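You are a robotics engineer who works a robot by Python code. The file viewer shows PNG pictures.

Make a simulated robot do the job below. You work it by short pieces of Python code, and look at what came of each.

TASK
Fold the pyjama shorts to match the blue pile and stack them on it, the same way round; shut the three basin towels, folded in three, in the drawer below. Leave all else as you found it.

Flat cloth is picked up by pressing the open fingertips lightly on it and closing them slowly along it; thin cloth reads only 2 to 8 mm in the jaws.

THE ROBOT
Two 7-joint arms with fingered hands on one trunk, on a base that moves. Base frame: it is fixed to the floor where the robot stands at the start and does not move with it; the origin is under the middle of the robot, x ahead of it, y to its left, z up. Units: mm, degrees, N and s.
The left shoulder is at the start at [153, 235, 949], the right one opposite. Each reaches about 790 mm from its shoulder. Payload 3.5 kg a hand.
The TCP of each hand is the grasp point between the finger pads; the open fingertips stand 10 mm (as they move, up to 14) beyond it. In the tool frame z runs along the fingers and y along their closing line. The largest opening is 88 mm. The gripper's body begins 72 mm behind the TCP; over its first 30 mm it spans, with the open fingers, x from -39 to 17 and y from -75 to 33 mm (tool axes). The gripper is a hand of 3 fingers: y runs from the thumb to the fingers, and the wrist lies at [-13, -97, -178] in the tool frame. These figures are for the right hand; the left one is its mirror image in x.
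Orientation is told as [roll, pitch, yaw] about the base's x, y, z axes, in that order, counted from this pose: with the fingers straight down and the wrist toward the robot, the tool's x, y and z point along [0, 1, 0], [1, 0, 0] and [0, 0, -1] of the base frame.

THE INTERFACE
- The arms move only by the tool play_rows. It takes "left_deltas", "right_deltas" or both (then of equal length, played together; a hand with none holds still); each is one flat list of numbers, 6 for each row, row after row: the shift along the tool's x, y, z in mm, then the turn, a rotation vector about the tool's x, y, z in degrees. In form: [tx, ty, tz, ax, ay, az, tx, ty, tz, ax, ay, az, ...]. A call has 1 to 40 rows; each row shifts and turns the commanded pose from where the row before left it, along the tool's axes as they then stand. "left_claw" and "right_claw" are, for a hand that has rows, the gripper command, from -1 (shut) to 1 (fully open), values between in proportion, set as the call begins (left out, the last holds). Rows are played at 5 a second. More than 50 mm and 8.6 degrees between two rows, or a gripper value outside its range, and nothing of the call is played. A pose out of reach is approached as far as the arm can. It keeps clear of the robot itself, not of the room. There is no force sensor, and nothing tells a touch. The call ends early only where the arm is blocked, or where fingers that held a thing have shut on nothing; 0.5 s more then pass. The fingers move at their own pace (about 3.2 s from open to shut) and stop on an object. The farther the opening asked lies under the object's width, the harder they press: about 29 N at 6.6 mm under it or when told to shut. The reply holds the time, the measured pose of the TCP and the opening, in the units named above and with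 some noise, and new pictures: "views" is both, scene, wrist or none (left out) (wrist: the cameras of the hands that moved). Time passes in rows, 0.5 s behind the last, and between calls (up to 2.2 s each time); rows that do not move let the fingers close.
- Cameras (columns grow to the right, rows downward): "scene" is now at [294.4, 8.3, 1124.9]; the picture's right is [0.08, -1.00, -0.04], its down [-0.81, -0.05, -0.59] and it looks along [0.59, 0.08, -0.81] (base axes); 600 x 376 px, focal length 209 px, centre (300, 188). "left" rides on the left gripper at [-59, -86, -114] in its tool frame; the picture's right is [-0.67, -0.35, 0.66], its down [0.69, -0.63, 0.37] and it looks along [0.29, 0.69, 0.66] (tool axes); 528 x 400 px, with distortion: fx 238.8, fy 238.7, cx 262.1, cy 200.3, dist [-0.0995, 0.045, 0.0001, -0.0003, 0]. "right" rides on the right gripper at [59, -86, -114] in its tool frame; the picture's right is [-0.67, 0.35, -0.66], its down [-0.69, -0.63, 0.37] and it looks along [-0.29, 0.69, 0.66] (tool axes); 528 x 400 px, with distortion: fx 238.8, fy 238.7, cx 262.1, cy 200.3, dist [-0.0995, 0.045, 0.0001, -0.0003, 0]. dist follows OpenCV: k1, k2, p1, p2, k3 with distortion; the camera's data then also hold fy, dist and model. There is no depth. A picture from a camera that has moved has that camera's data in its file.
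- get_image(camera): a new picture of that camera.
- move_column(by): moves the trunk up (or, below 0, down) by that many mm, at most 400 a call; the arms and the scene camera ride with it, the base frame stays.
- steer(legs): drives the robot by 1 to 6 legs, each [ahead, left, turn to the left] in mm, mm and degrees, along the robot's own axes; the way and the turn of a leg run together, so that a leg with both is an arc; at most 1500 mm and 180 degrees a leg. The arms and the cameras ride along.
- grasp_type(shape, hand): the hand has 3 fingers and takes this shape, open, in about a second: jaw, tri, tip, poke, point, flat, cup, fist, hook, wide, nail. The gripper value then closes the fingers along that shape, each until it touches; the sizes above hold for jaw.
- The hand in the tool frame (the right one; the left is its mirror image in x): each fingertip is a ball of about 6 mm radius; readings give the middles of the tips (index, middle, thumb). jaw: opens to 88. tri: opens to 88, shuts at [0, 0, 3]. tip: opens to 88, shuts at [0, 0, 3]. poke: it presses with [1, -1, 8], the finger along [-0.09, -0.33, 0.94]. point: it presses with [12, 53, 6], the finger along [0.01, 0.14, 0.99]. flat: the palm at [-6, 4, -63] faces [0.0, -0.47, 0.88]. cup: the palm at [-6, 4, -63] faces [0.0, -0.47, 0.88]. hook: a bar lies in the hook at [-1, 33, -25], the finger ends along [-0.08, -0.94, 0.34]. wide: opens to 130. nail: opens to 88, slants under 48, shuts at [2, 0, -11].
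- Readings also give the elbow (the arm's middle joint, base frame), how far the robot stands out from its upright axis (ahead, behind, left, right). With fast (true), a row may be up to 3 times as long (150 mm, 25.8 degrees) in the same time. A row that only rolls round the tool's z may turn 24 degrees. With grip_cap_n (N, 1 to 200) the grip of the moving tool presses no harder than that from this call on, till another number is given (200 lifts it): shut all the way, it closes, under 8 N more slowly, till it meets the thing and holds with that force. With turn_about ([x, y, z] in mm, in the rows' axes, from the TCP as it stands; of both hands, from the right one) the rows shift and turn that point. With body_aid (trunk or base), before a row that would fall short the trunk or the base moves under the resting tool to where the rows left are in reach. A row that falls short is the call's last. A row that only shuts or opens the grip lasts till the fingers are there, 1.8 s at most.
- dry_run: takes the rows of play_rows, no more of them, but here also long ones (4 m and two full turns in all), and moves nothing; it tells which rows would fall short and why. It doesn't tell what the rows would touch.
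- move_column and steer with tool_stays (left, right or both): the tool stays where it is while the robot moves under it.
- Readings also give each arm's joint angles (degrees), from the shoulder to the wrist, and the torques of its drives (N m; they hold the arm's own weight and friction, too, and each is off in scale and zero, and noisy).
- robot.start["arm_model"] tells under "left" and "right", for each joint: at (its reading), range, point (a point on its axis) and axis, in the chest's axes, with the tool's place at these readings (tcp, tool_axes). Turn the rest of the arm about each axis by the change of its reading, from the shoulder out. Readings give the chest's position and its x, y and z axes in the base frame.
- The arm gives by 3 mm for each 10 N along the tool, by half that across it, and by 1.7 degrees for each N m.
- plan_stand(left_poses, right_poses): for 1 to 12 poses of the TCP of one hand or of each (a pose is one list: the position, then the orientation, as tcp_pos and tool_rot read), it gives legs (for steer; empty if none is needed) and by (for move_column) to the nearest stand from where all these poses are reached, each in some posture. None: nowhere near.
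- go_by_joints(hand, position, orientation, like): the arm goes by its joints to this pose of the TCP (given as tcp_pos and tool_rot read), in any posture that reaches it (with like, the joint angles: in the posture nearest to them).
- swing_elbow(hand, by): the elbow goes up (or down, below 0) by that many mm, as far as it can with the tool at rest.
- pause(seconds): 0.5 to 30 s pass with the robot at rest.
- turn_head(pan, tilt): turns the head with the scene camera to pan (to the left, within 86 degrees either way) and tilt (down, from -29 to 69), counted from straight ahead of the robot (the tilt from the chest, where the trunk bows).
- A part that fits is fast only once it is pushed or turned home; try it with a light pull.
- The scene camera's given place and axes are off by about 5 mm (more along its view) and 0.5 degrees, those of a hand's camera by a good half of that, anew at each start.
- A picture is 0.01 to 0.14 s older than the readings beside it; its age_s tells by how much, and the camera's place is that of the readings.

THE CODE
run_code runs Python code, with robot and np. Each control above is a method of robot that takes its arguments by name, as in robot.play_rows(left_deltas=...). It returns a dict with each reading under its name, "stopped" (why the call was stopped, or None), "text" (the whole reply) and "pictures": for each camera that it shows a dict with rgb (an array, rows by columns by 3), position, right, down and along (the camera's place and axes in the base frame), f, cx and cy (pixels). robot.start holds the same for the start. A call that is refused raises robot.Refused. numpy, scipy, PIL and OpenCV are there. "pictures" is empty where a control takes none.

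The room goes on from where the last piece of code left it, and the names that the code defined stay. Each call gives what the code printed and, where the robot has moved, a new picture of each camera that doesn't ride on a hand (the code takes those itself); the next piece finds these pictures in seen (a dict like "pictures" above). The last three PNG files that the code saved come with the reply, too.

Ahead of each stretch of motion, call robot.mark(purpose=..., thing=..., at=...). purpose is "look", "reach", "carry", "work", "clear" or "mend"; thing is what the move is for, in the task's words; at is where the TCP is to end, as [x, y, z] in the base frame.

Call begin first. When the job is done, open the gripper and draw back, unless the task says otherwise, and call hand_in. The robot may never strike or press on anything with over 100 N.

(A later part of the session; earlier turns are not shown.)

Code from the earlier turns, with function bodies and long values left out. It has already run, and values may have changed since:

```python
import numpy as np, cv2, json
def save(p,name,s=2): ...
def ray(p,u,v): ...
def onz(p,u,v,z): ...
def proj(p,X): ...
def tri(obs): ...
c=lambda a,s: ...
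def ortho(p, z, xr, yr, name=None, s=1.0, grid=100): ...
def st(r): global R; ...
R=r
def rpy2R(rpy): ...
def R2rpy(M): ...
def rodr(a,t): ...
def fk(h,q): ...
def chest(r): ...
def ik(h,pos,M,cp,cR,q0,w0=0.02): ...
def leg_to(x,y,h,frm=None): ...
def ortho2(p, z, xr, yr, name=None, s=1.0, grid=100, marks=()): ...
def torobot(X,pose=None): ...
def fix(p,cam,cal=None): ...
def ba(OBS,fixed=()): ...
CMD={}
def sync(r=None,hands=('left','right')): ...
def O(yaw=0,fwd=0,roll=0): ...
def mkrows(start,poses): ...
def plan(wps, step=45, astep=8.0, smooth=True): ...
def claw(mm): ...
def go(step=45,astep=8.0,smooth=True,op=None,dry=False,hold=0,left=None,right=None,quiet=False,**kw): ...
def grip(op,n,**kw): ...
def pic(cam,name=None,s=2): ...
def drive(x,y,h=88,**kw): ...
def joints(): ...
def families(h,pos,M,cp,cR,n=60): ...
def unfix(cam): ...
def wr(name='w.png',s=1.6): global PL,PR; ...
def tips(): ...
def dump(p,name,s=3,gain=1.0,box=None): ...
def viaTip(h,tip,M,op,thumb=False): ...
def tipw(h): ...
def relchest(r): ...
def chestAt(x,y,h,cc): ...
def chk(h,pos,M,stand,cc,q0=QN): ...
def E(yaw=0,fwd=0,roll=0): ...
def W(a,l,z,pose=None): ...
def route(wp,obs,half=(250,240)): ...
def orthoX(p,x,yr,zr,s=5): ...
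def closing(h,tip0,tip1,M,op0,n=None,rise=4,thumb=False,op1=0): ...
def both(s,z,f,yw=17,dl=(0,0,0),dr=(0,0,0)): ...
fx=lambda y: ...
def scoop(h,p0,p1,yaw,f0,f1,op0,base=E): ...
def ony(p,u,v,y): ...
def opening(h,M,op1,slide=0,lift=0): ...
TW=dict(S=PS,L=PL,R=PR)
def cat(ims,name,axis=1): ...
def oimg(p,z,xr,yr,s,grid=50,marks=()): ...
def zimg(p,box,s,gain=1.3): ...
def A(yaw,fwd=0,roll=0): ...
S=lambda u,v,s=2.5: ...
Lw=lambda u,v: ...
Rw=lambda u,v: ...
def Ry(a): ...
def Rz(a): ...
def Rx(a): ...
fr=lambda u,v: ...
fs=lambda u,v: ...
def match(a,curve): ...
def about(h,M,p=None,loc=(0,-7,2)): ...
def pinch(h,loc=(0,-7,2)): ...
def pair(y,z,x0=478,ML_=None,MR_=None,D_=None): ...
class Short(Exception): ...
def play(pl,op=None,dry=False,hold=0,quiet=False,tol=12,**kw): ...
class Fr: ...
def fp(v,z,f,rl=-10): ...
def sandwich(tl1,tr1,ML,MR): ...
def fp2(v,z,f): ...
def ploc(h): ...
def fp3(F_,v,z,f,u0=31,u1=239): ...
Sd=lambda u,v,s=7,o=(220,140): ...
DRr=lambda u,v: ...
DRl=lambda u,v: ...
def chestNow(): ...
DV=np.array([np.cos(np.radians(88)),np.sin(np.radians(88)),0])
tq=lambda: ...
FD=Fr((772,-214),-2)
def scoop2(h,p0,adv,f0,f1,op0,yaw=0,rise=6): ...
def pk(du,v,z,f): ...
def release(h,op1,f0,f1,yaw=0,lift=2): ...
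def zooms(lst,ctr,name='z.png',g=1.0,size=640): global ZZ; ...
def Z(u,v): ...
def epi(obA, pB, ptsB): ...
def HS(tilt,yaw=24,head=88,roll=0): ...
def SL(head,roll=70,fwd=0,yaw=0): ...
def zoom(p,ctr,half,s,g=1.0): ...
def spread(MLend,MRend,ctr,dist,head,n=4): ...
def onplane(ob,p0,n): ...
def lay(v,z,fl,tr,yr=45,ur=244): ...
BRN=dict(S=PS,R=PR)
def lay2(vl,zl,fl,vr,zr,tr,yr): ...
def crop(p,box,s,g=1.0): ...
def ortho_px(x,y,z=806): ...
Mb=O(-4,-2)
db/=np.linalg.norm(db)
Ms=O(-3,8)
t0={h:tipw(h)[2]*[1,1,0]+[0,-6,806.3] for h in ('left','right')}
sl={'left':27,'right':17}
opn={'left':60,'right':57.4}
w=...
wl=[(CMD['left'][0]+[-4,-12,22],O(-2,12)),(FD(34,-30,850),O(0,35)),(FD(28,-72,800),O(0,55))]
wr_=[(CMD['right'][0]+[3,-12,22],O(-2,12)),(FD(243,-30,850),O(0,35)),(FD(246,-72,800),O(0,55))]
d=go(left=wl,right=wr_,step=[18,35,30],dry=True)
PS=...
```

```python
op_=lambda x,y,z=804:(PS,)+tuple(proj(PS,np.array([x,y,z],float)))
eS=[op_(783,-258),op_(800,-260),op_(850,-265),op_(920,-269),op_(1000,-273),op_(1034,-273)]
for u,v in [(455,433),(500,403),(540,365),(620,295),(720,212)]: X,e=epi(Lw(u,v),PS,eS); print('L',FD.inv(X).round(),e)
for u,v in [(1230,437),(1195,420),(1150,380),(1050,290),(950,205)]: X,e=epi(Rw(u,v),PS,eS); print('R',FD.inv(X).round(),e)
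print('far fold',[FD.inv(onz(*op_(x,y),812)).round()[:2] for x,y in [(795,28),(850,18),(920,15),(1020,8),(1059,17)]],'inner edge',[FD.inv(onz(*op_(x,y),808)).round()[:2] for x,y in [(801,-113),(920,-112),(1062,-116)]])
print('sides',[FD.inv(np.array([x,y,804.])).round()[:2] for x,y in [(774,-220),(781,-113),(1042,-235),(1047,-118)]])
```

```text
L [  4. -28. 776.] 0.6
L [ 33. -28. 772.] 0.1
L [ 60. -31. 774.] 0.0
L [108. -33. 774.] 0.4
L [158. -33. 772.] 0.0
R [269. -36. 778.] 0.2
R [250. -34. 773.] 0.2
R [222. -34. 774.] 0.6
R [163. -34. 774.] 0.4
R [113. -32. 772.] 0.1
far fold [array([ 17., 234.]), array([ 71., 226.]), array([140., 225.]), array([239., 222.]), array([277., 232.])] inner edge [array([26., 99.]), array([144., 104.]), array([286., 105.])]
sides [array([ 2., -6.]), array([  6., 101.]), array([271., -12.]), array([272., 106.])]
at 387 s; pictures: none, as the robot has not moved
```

```python
M55=O(0,55)
def edge_grab(UU,dv,op0=52):
    w={h:[viaTip(h,FD(UU[h],-62,757),M55,op0,True),viaTip(h,FD(UU[h],-21+dv[h],758),M55,op0,True)] for h in UU}
    go(left=w['left'],right=w['right'],step=[16,12],hold=1); print(tipw('left'),tipw('right'))
    n=int(np.ceil(op0/5.5))+1; pl={}
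    for h in UU:
        pl[h]=[]
        for k in range(1,n+1):
            op=max(0,op0-5.5*(k+0.5)); f=1-op/op0
            v=np.interp(f,[0,.3,.65,1],[-21,-23,-30,-38])+dv[h]; z=np.interp(f,[0,.3,.65,1],[758,774,789,798])
            pl[h].append(viaTip(h,FD(UU[h],v,z),M55,op,True))
    return pl
pl=edge_grab({'left':27,'right':247},{'left':0,'right':-2}); wr('w0.png')
r=play(pl,op={'left':0,'right':0},hold=1); tips()
PS=pic('scene'); wr('w.png'); ortho2(PS,804,(700,1150),(-320,130),'o.png',2.4,50)
```

```text
t: 389.5 | stopped: None | left_tcp_pos: [798.3, -218.3, 784.6] | left_tool_rot: [0.2, -55.0, 88.1] | left_opening: 51.8 | right_tcp_pos: [1017.1, -227.3, 785.2] | right_tool_rot: [-0.1, -54.8, 88.1] | right_opening: 51.8 | robot x, y, heading: [913.4, -706.1, 88.1]
[[ 803.9 -197.7  808.9]
 [ 789.5 -197.4  809.1]
 [ 797.2 -235.5  757.4]] [[1013.2 -205.9  809.7]
 [1027.4 -206.7  810.3]
 [1017.1 -243.7  757.3]]
t: 392.4 | stopped: None | left_tcp_pos: [797.5, -249.9, 802.5] | left_tool_rot: [0.2, -54.9, 88.1] | left_opening: 0.0 | right_tcp_pos: [1016.3, -258.8, 803.6] | right_tool_rot: [-0.1, -54.8, 88.2] | right_opening: 0.0 | robot x, y, heading: [913.4, -706.1, 88.1]
tips [[-6.0, 3.1, 3.8], [9.8, -0.3, 4.3], [0.5, -9.2, 2.8]] [[5.4, 4.0, 3.6], [-10.4, 3.5, 4.9], [-0.6, -7.9, 4.2]]
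at 393 s; pictures: scene, w0.png, w.png, o.png
```

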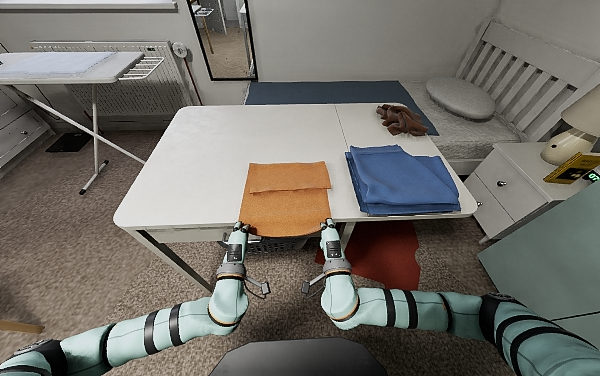

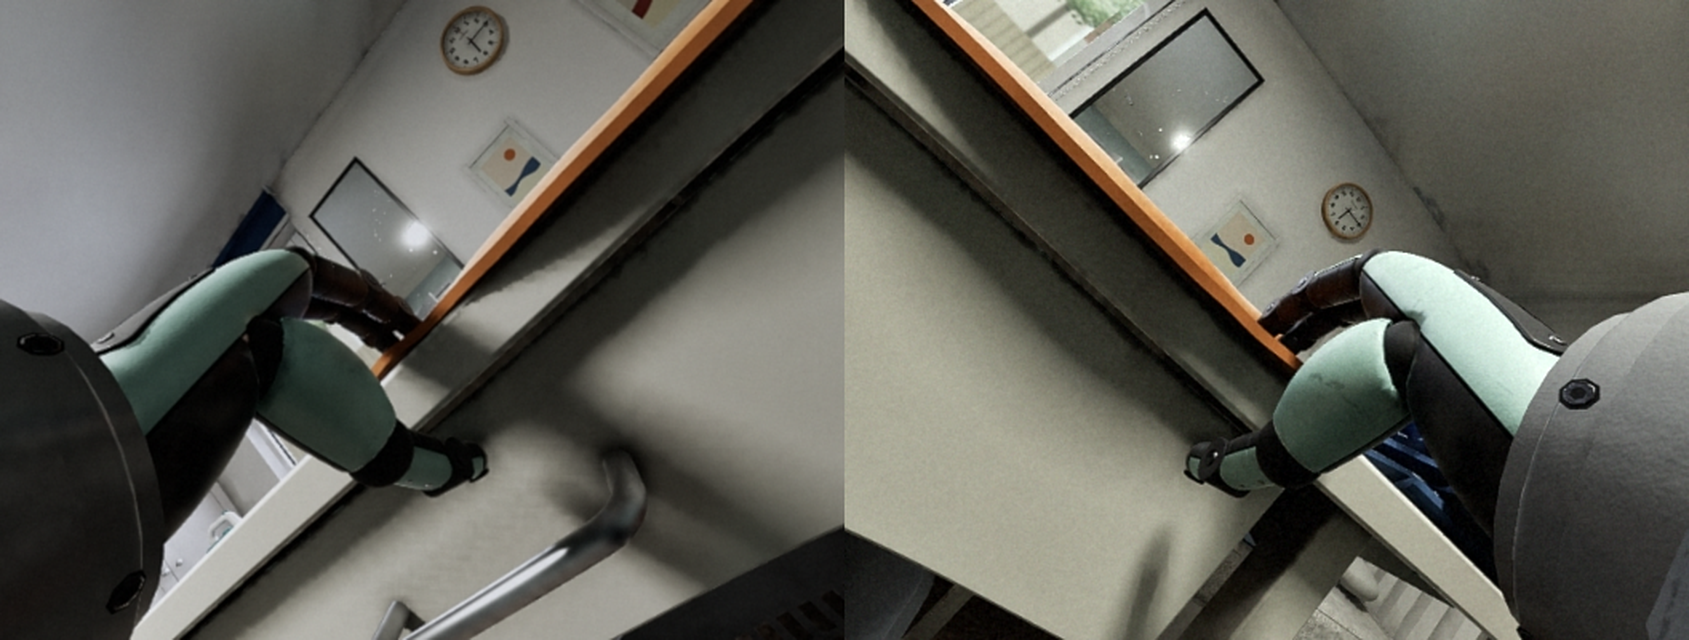

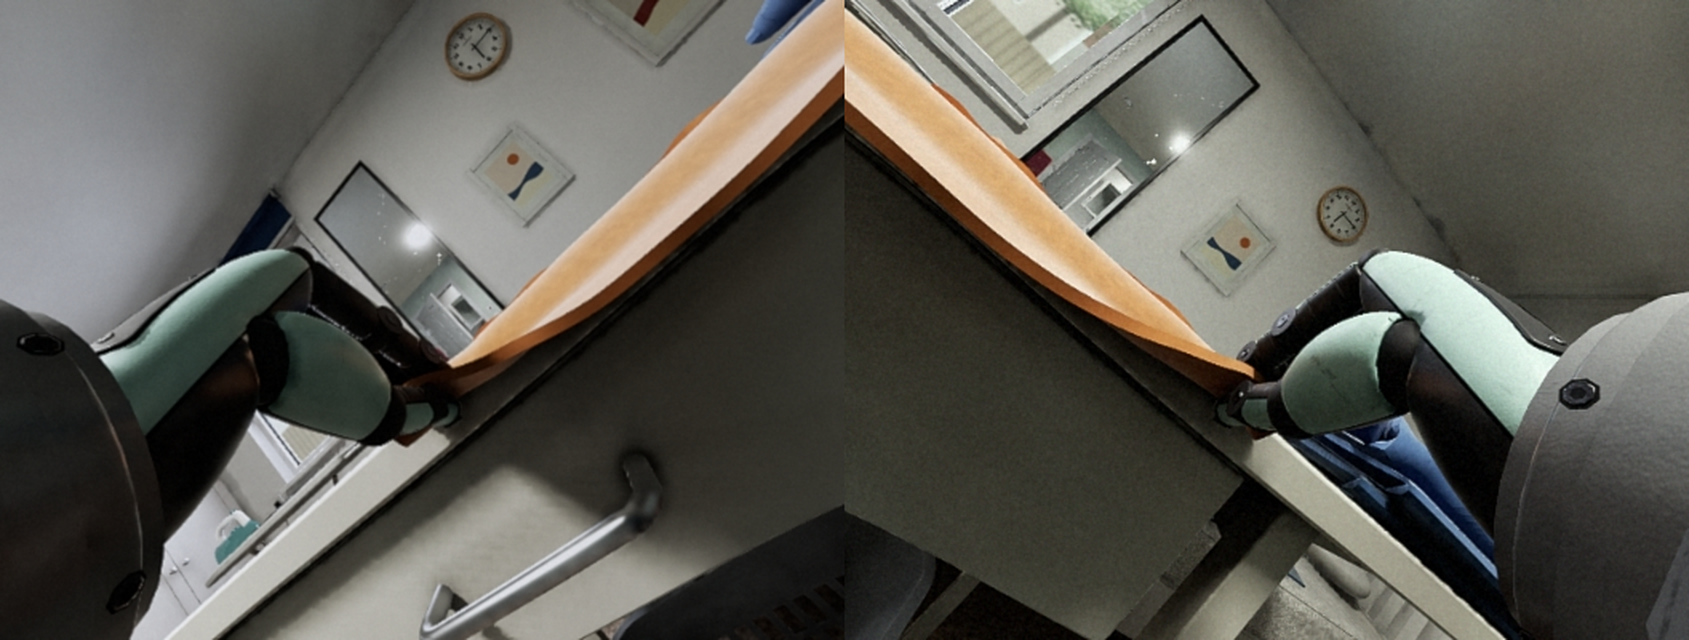

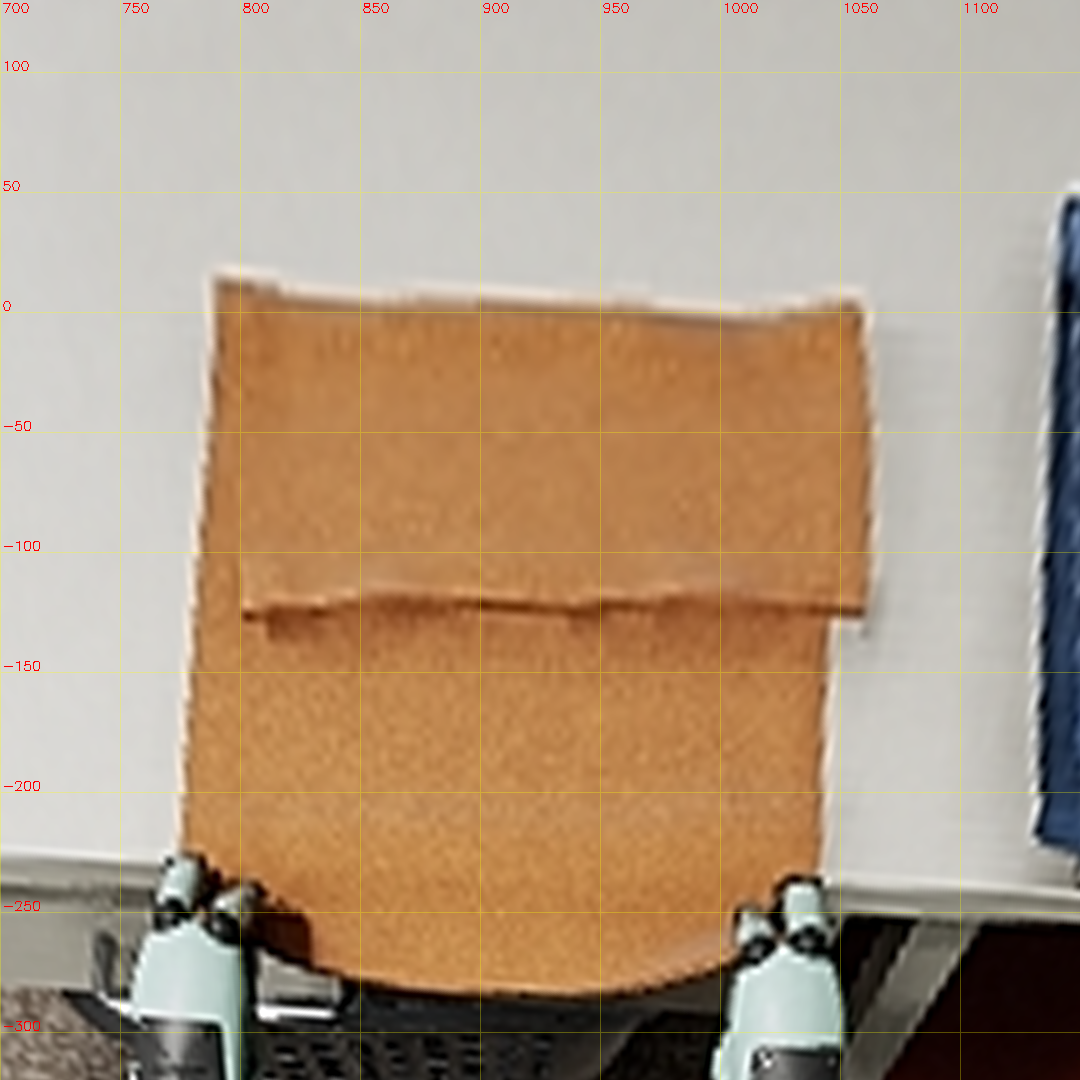

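```python
LOC=(0,-3,3)
def f2(du,v,z,f,U=(27,247)): return about('left',O(0,f),FD(U[0]+du,v,z),LOC),about('right',O(0,f),FD(U[1]+du,v-1,z),LOC)
w=[f2(1,-28,830,50),f2(4,8,872,40),f2(8,72,892,26),f2(11,138,875,12),f2(12,170,848,4),f2(12,184,830,0)]
d=go(left=[a for a,b in w],right=[b for a,b in w],step=18,dry=True)
if 'every row' in d['text']:
    robot.mark(purpose='work',thing='orange basin towel',at=[float(x) for x in w[-1][0][0]])
    r=go(left=[a for a,b in w],right=[b for a,b in w],step=[14,20,20,20,16,11],astep=6); tips(); joints()
    PS=pic('scene'); wr('w.png'); ortho2(PS,812,(700,1150),(-320,130),'o.png',2.4,50)
```

```text
DRY 17 every row is in reach
left fingertips at the last pose, as now bent (base frame): [[823.0, -24.0, 827.0], [807.0, -27.0, 827.0], [817.0, -36.0, 828.0]]
right fingertips at the last pose, as now bent (base frame): [[1031.0, -32.0, 828.0], [1045.0, -32.0, 827.0], [1036.0, -44.0, 828.0]]
t: 396.5 | stopped: None | left_tcp_pos: [816.9, -27.4, 831.1] | left_tool_rot: [0.2, 0.0, 88.2] | left_opening: 0.0 | right_tcp_pos: [1036.4, -36.1, 831.9] | right_tool_rot: [0.2, 0.2, 88.0] | right_opening: 0.0 | robot x, y, heading: [913.4, -706.1, 88.1]
tips [[-6.0, 3.1, 3.8], [9.0, -1.7, 3.7], [-0.1, -10.4, 3.3]] [[5.0, 3.1, 3.5], [-7.9, 2.9, 4.2], [-0.6, -9.3, 3.7]]
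[[66.4, 27.2, -41.5, 68.2, 53.7, -83.2, 67.5], [68.0, 26.4, -43.9, 67.3, 54.5, -83.0, 69.8]] [[625.0, -354.0, 989.0], [1215.0, -369.0, 994.0]] [-199.0, 255.0]
at 397 s; pictures: scene, w.png, o.png
```

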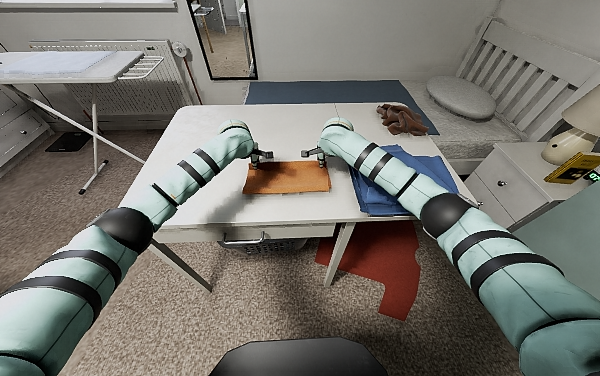

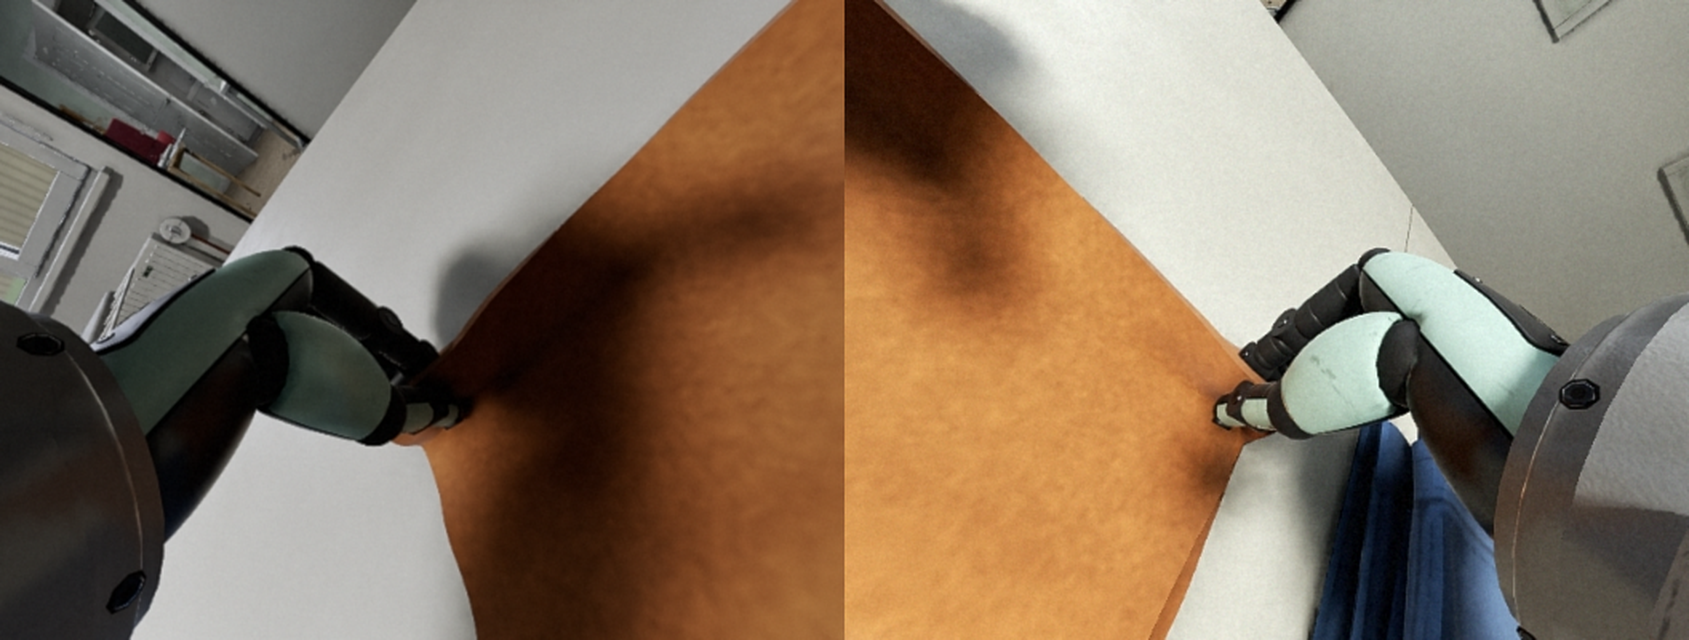

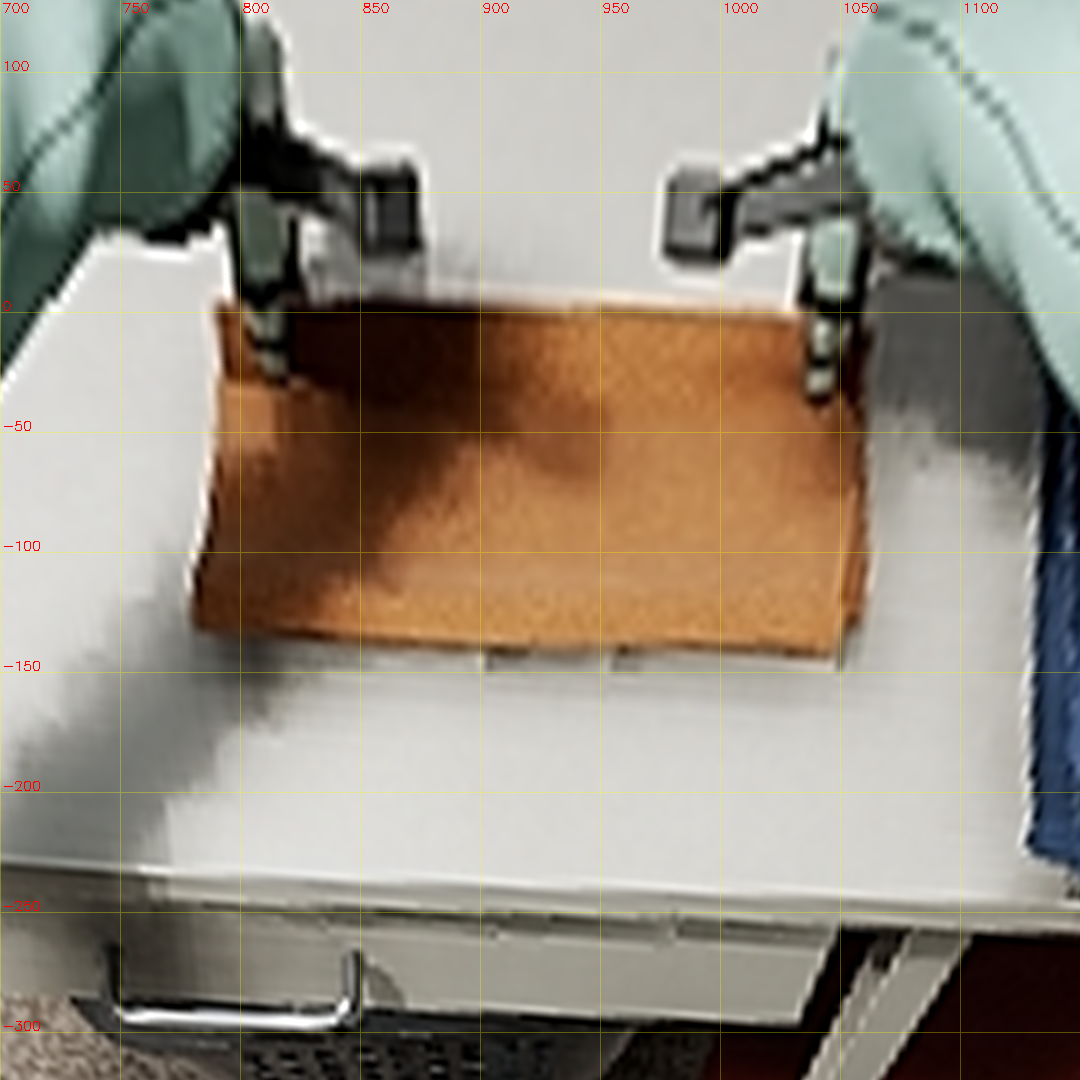

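```python
print(R['left_tcp_pos'],R['left_tool_rot'],R['right_tcp_pos'],R['right_tool_rot'],R['left_opening'],R['right_opening'])
print(tipw('left'),tipw('right'))
wr('w_a1.png')
S=pic('scene','s_a1.png',2)
```

```text
[816.9, -27.4, 831.1] [0.2, 0.0, 88.2] [1036.4, -36.1, 831.9] [0.2, 0.2, 88.0] 0.0 0.0
[[823.  -24.5 827.3]
 [807.8 -28.8 827.4]
 [816.7 -37.8 827.8]] [[1031.5  -32.8  828.4]
 [1044.4  -33.5  827.7]
 [1036.7  -45.4  828.2]]
at 397 s; pictures: w_a1.png, s_a1.png
```

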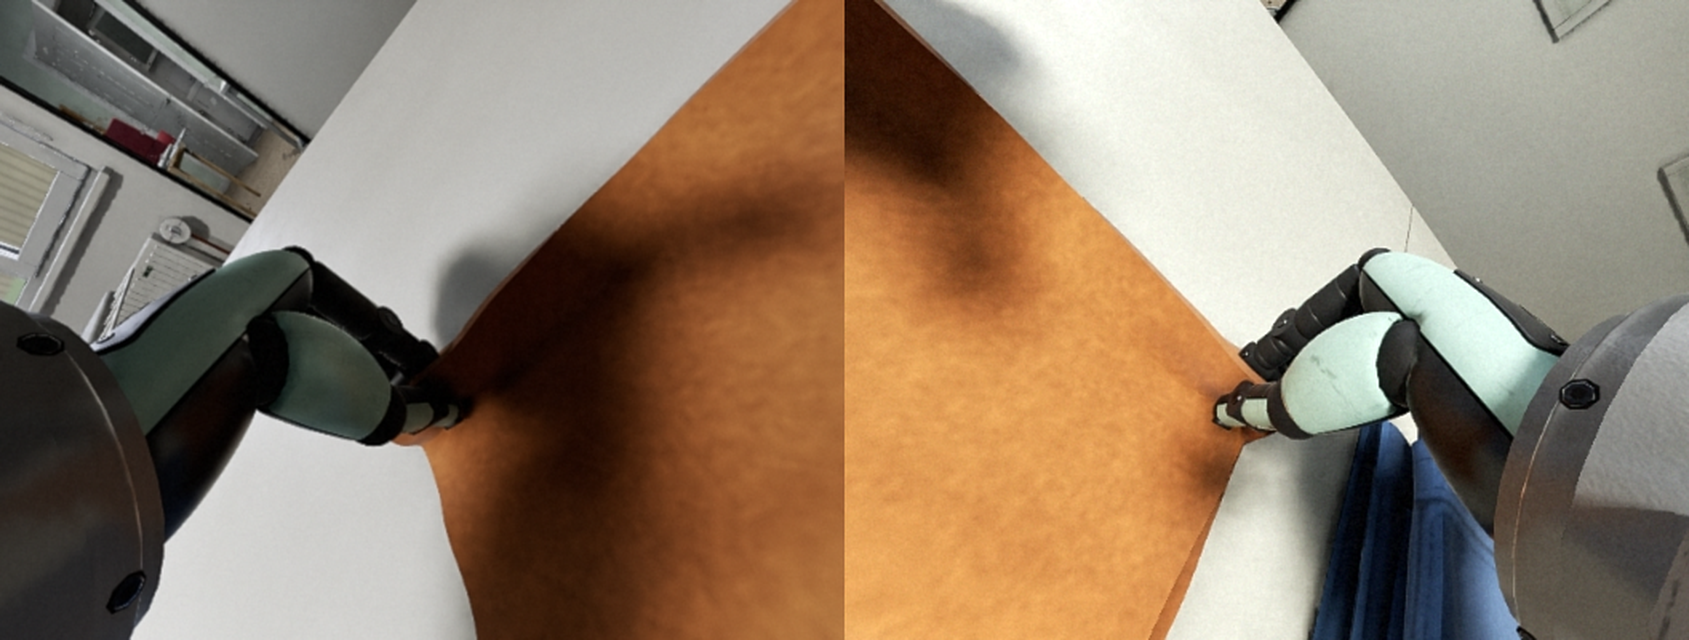

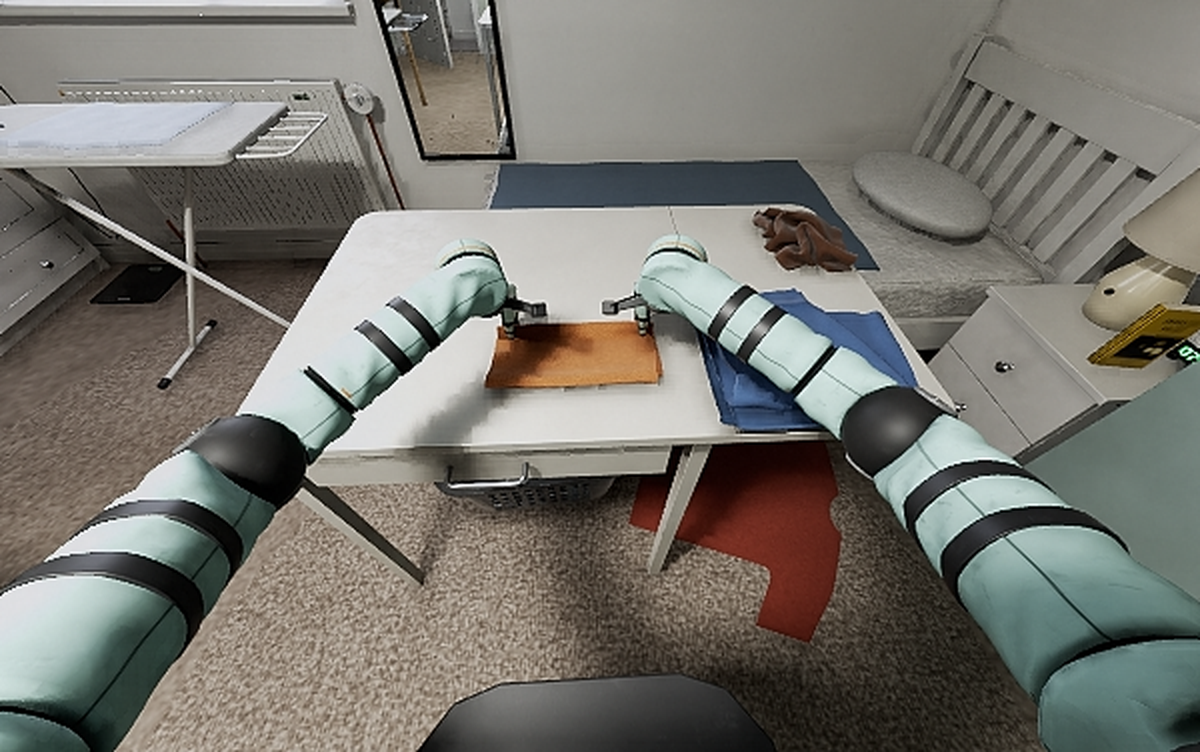

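```python
robot.mark(purpose='clear',thing='orange towel',at=[817,-25,840])
n=10
pl={h:[(CMD[h][0]+DV*3*k/n+np.array([0,0,7*k/n]),CMD[h][1]) for k in range(1,n+1)] for h in ('left','right')}
r=play(pl,op=54)
wr('w_a2.png'); S=pic('scene'); dump(S,'s_a2.png',5,1.0,(200,120,400,230))
```

```text
Traceback (most recent call last):
  File "code161", line 4, in <module>
    r=play(pl,op=54)
  File "code75", line 5, in play
    r=_play(pl,op=op,dry=dry,hold=hold,quiet=quiet,**kw)
  File "code17", line 50, in play
    for h in op: a[h+'_claw']=claw(op[h])
             ^^
TypeError: 'int' object is not iterable
at 397 s; pictures: none, as the robot has not moved
```

```python
B2=lambda a,b=None:{'left':a,'right':a if b is None else b}
r=play(pl,op=B2(54))
wr('w_a2.png'); S=pic('scene'); dump(S,'s_a2.png',5,1.0,(200,120,400,230))
```

```text
t: 400.3 | stopped: None | left_tcp_pos: [817.2, -24.5, 838.4] | left_tool_rot: [0.2, 0.0, 88.2] | left_opening: 55.4 | right_tcp_pos: [1036.9, -32.9, 839.3] | right_tool_rot: [0.2, 0.2, 88.0] | right_opening: 53.1 | robot x, y, heading: [913.4, -706.1, 88.1]
at 400 s; pictures: scene, w_a2.png, s_a2.png
```

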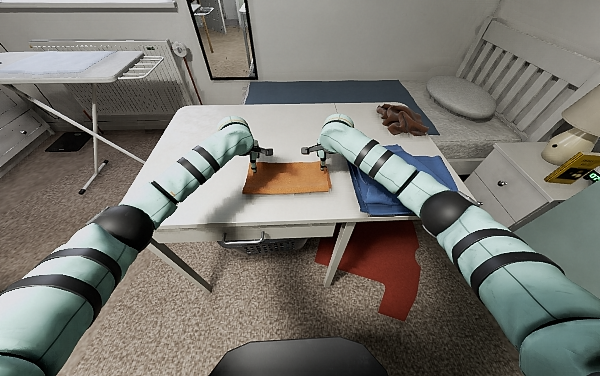

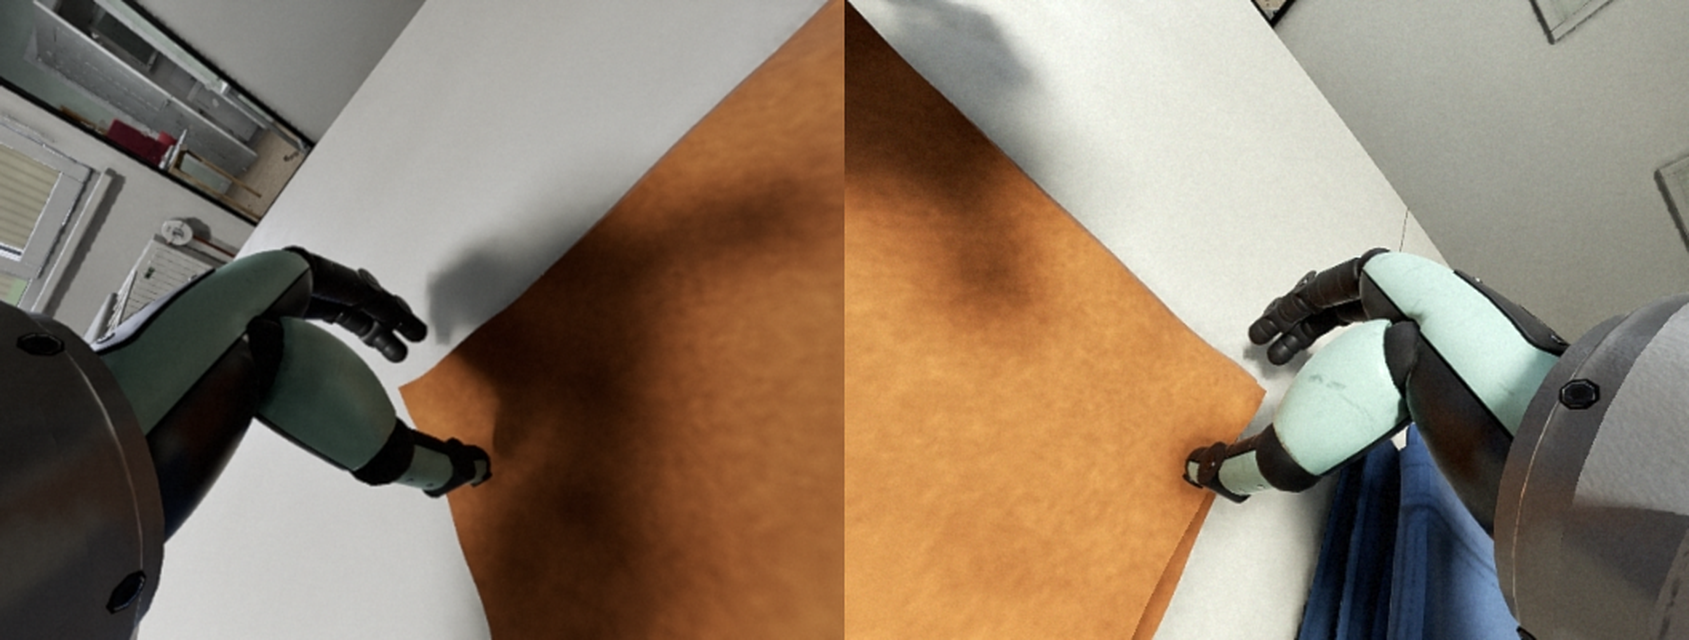

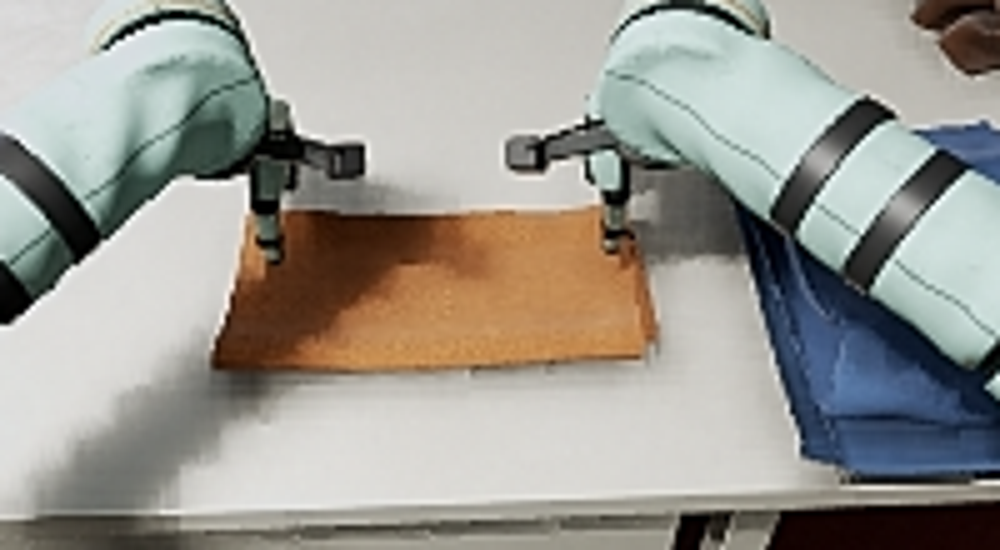

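```python
cb=(1430,250,820)
zooms([(TW['S'],40),(TW['R'],70),(BRN['R'],70)],cb,'zb1.png',g=0.7)
zooms([(TW['L'],60),(BRN['S'],40),(S,36)],cb,'zb2.png',g=0.7)
```

```text
at 400 s; pictures: zb1.png, zb2.png
```

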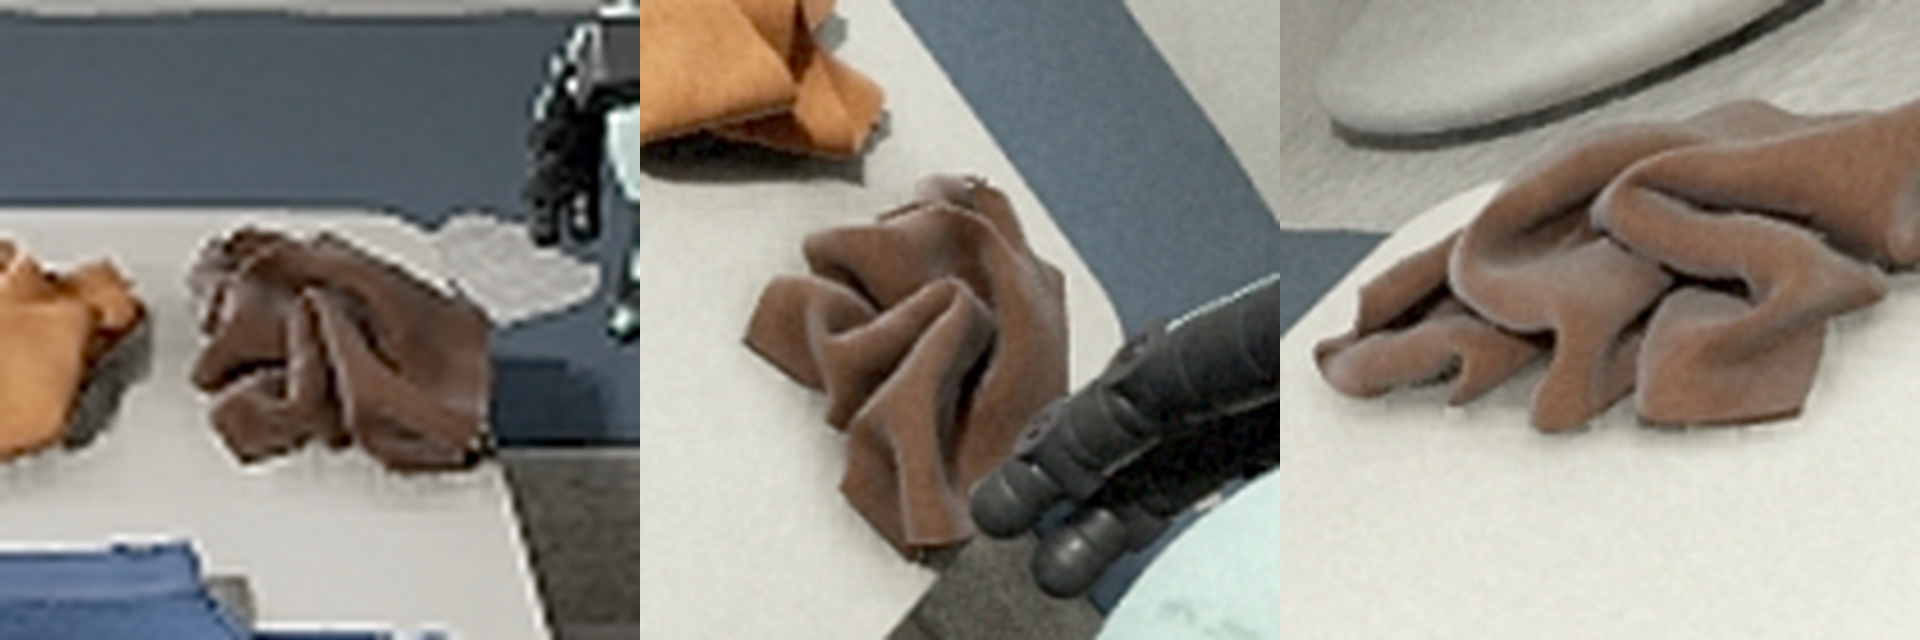

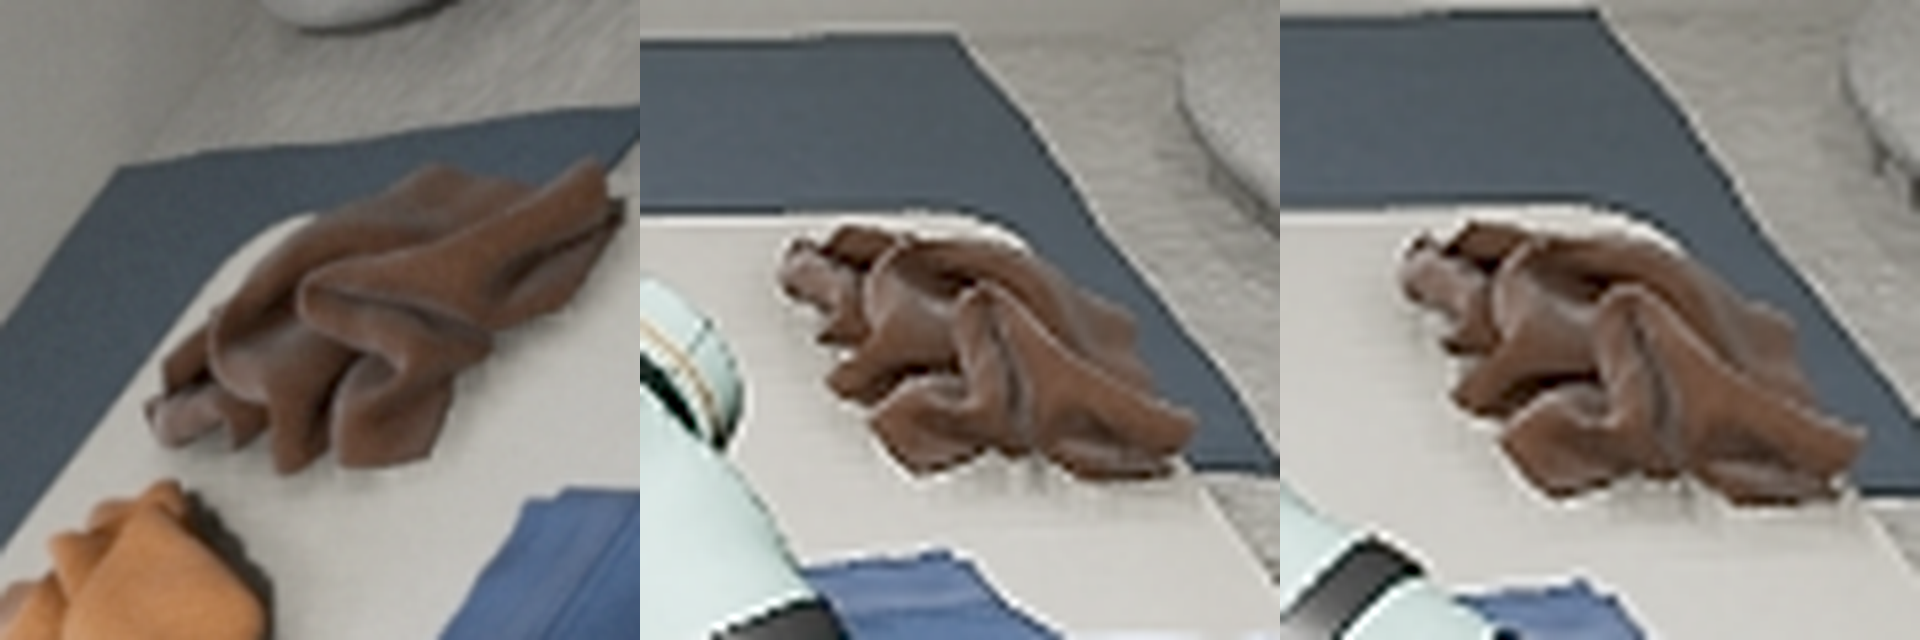

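```python
zooms([(TW['S'],40),(TW['R'],70),(BRN['R'],70)],cb,'zb1.png',g=0.7)
oS,oR,oB=Z(245,463),Z(744,342),Z(1803,414)
print('corner',tri([oS,oR,oB]),tri([oR,oB]))
print('left',tri([Z(775,279),Z(1639,417)]))
print('right',epi(Z(820,391),BRN['R'],[Z(1803,414),Z(1822,350),Z(1825,315)]))
print('ridge',tri([Z(805,282),Z(1660,300)]))
print('near right', tri([Z(840,488),Z(390,470)]), tri([Z(835,428),Z(340,445),Z(1885,290)]))
C=tri([oS,oR,oB])[0]
zooms([(TW['R'],30),(BRN['R'],35),(TW['L'],28)],C+[10,15,10],'zb3.png',g=0.7)
ortho2(TW['R'],802,(1250,1600),(50,450),'ob.png',s=2.2,grid=50)
```

```text
corner (array([1370.9,  141.9,  799.2]), [2.1, 1.4, 1.6]) (array([1369.5,  141.4,  799.2]), [0.9, 0.9])
left (array([1353.7,  184. ,  803. ]), [2.9, 2.9])
right (array([1409.6,  157.9,  801.2]), 0.0)
ridge (array([1365.5,  175.3,  835.8]), [9.0, 9.0])
near right (array([1449.4,  120.4,  811.3]), [0.7, 0.7]) (array([1427.5,  150.7,  801.8]), [0.7, 2.3, 1.7])
at 400 s; pictures: zb1.png, zb3.png, ob.png
```

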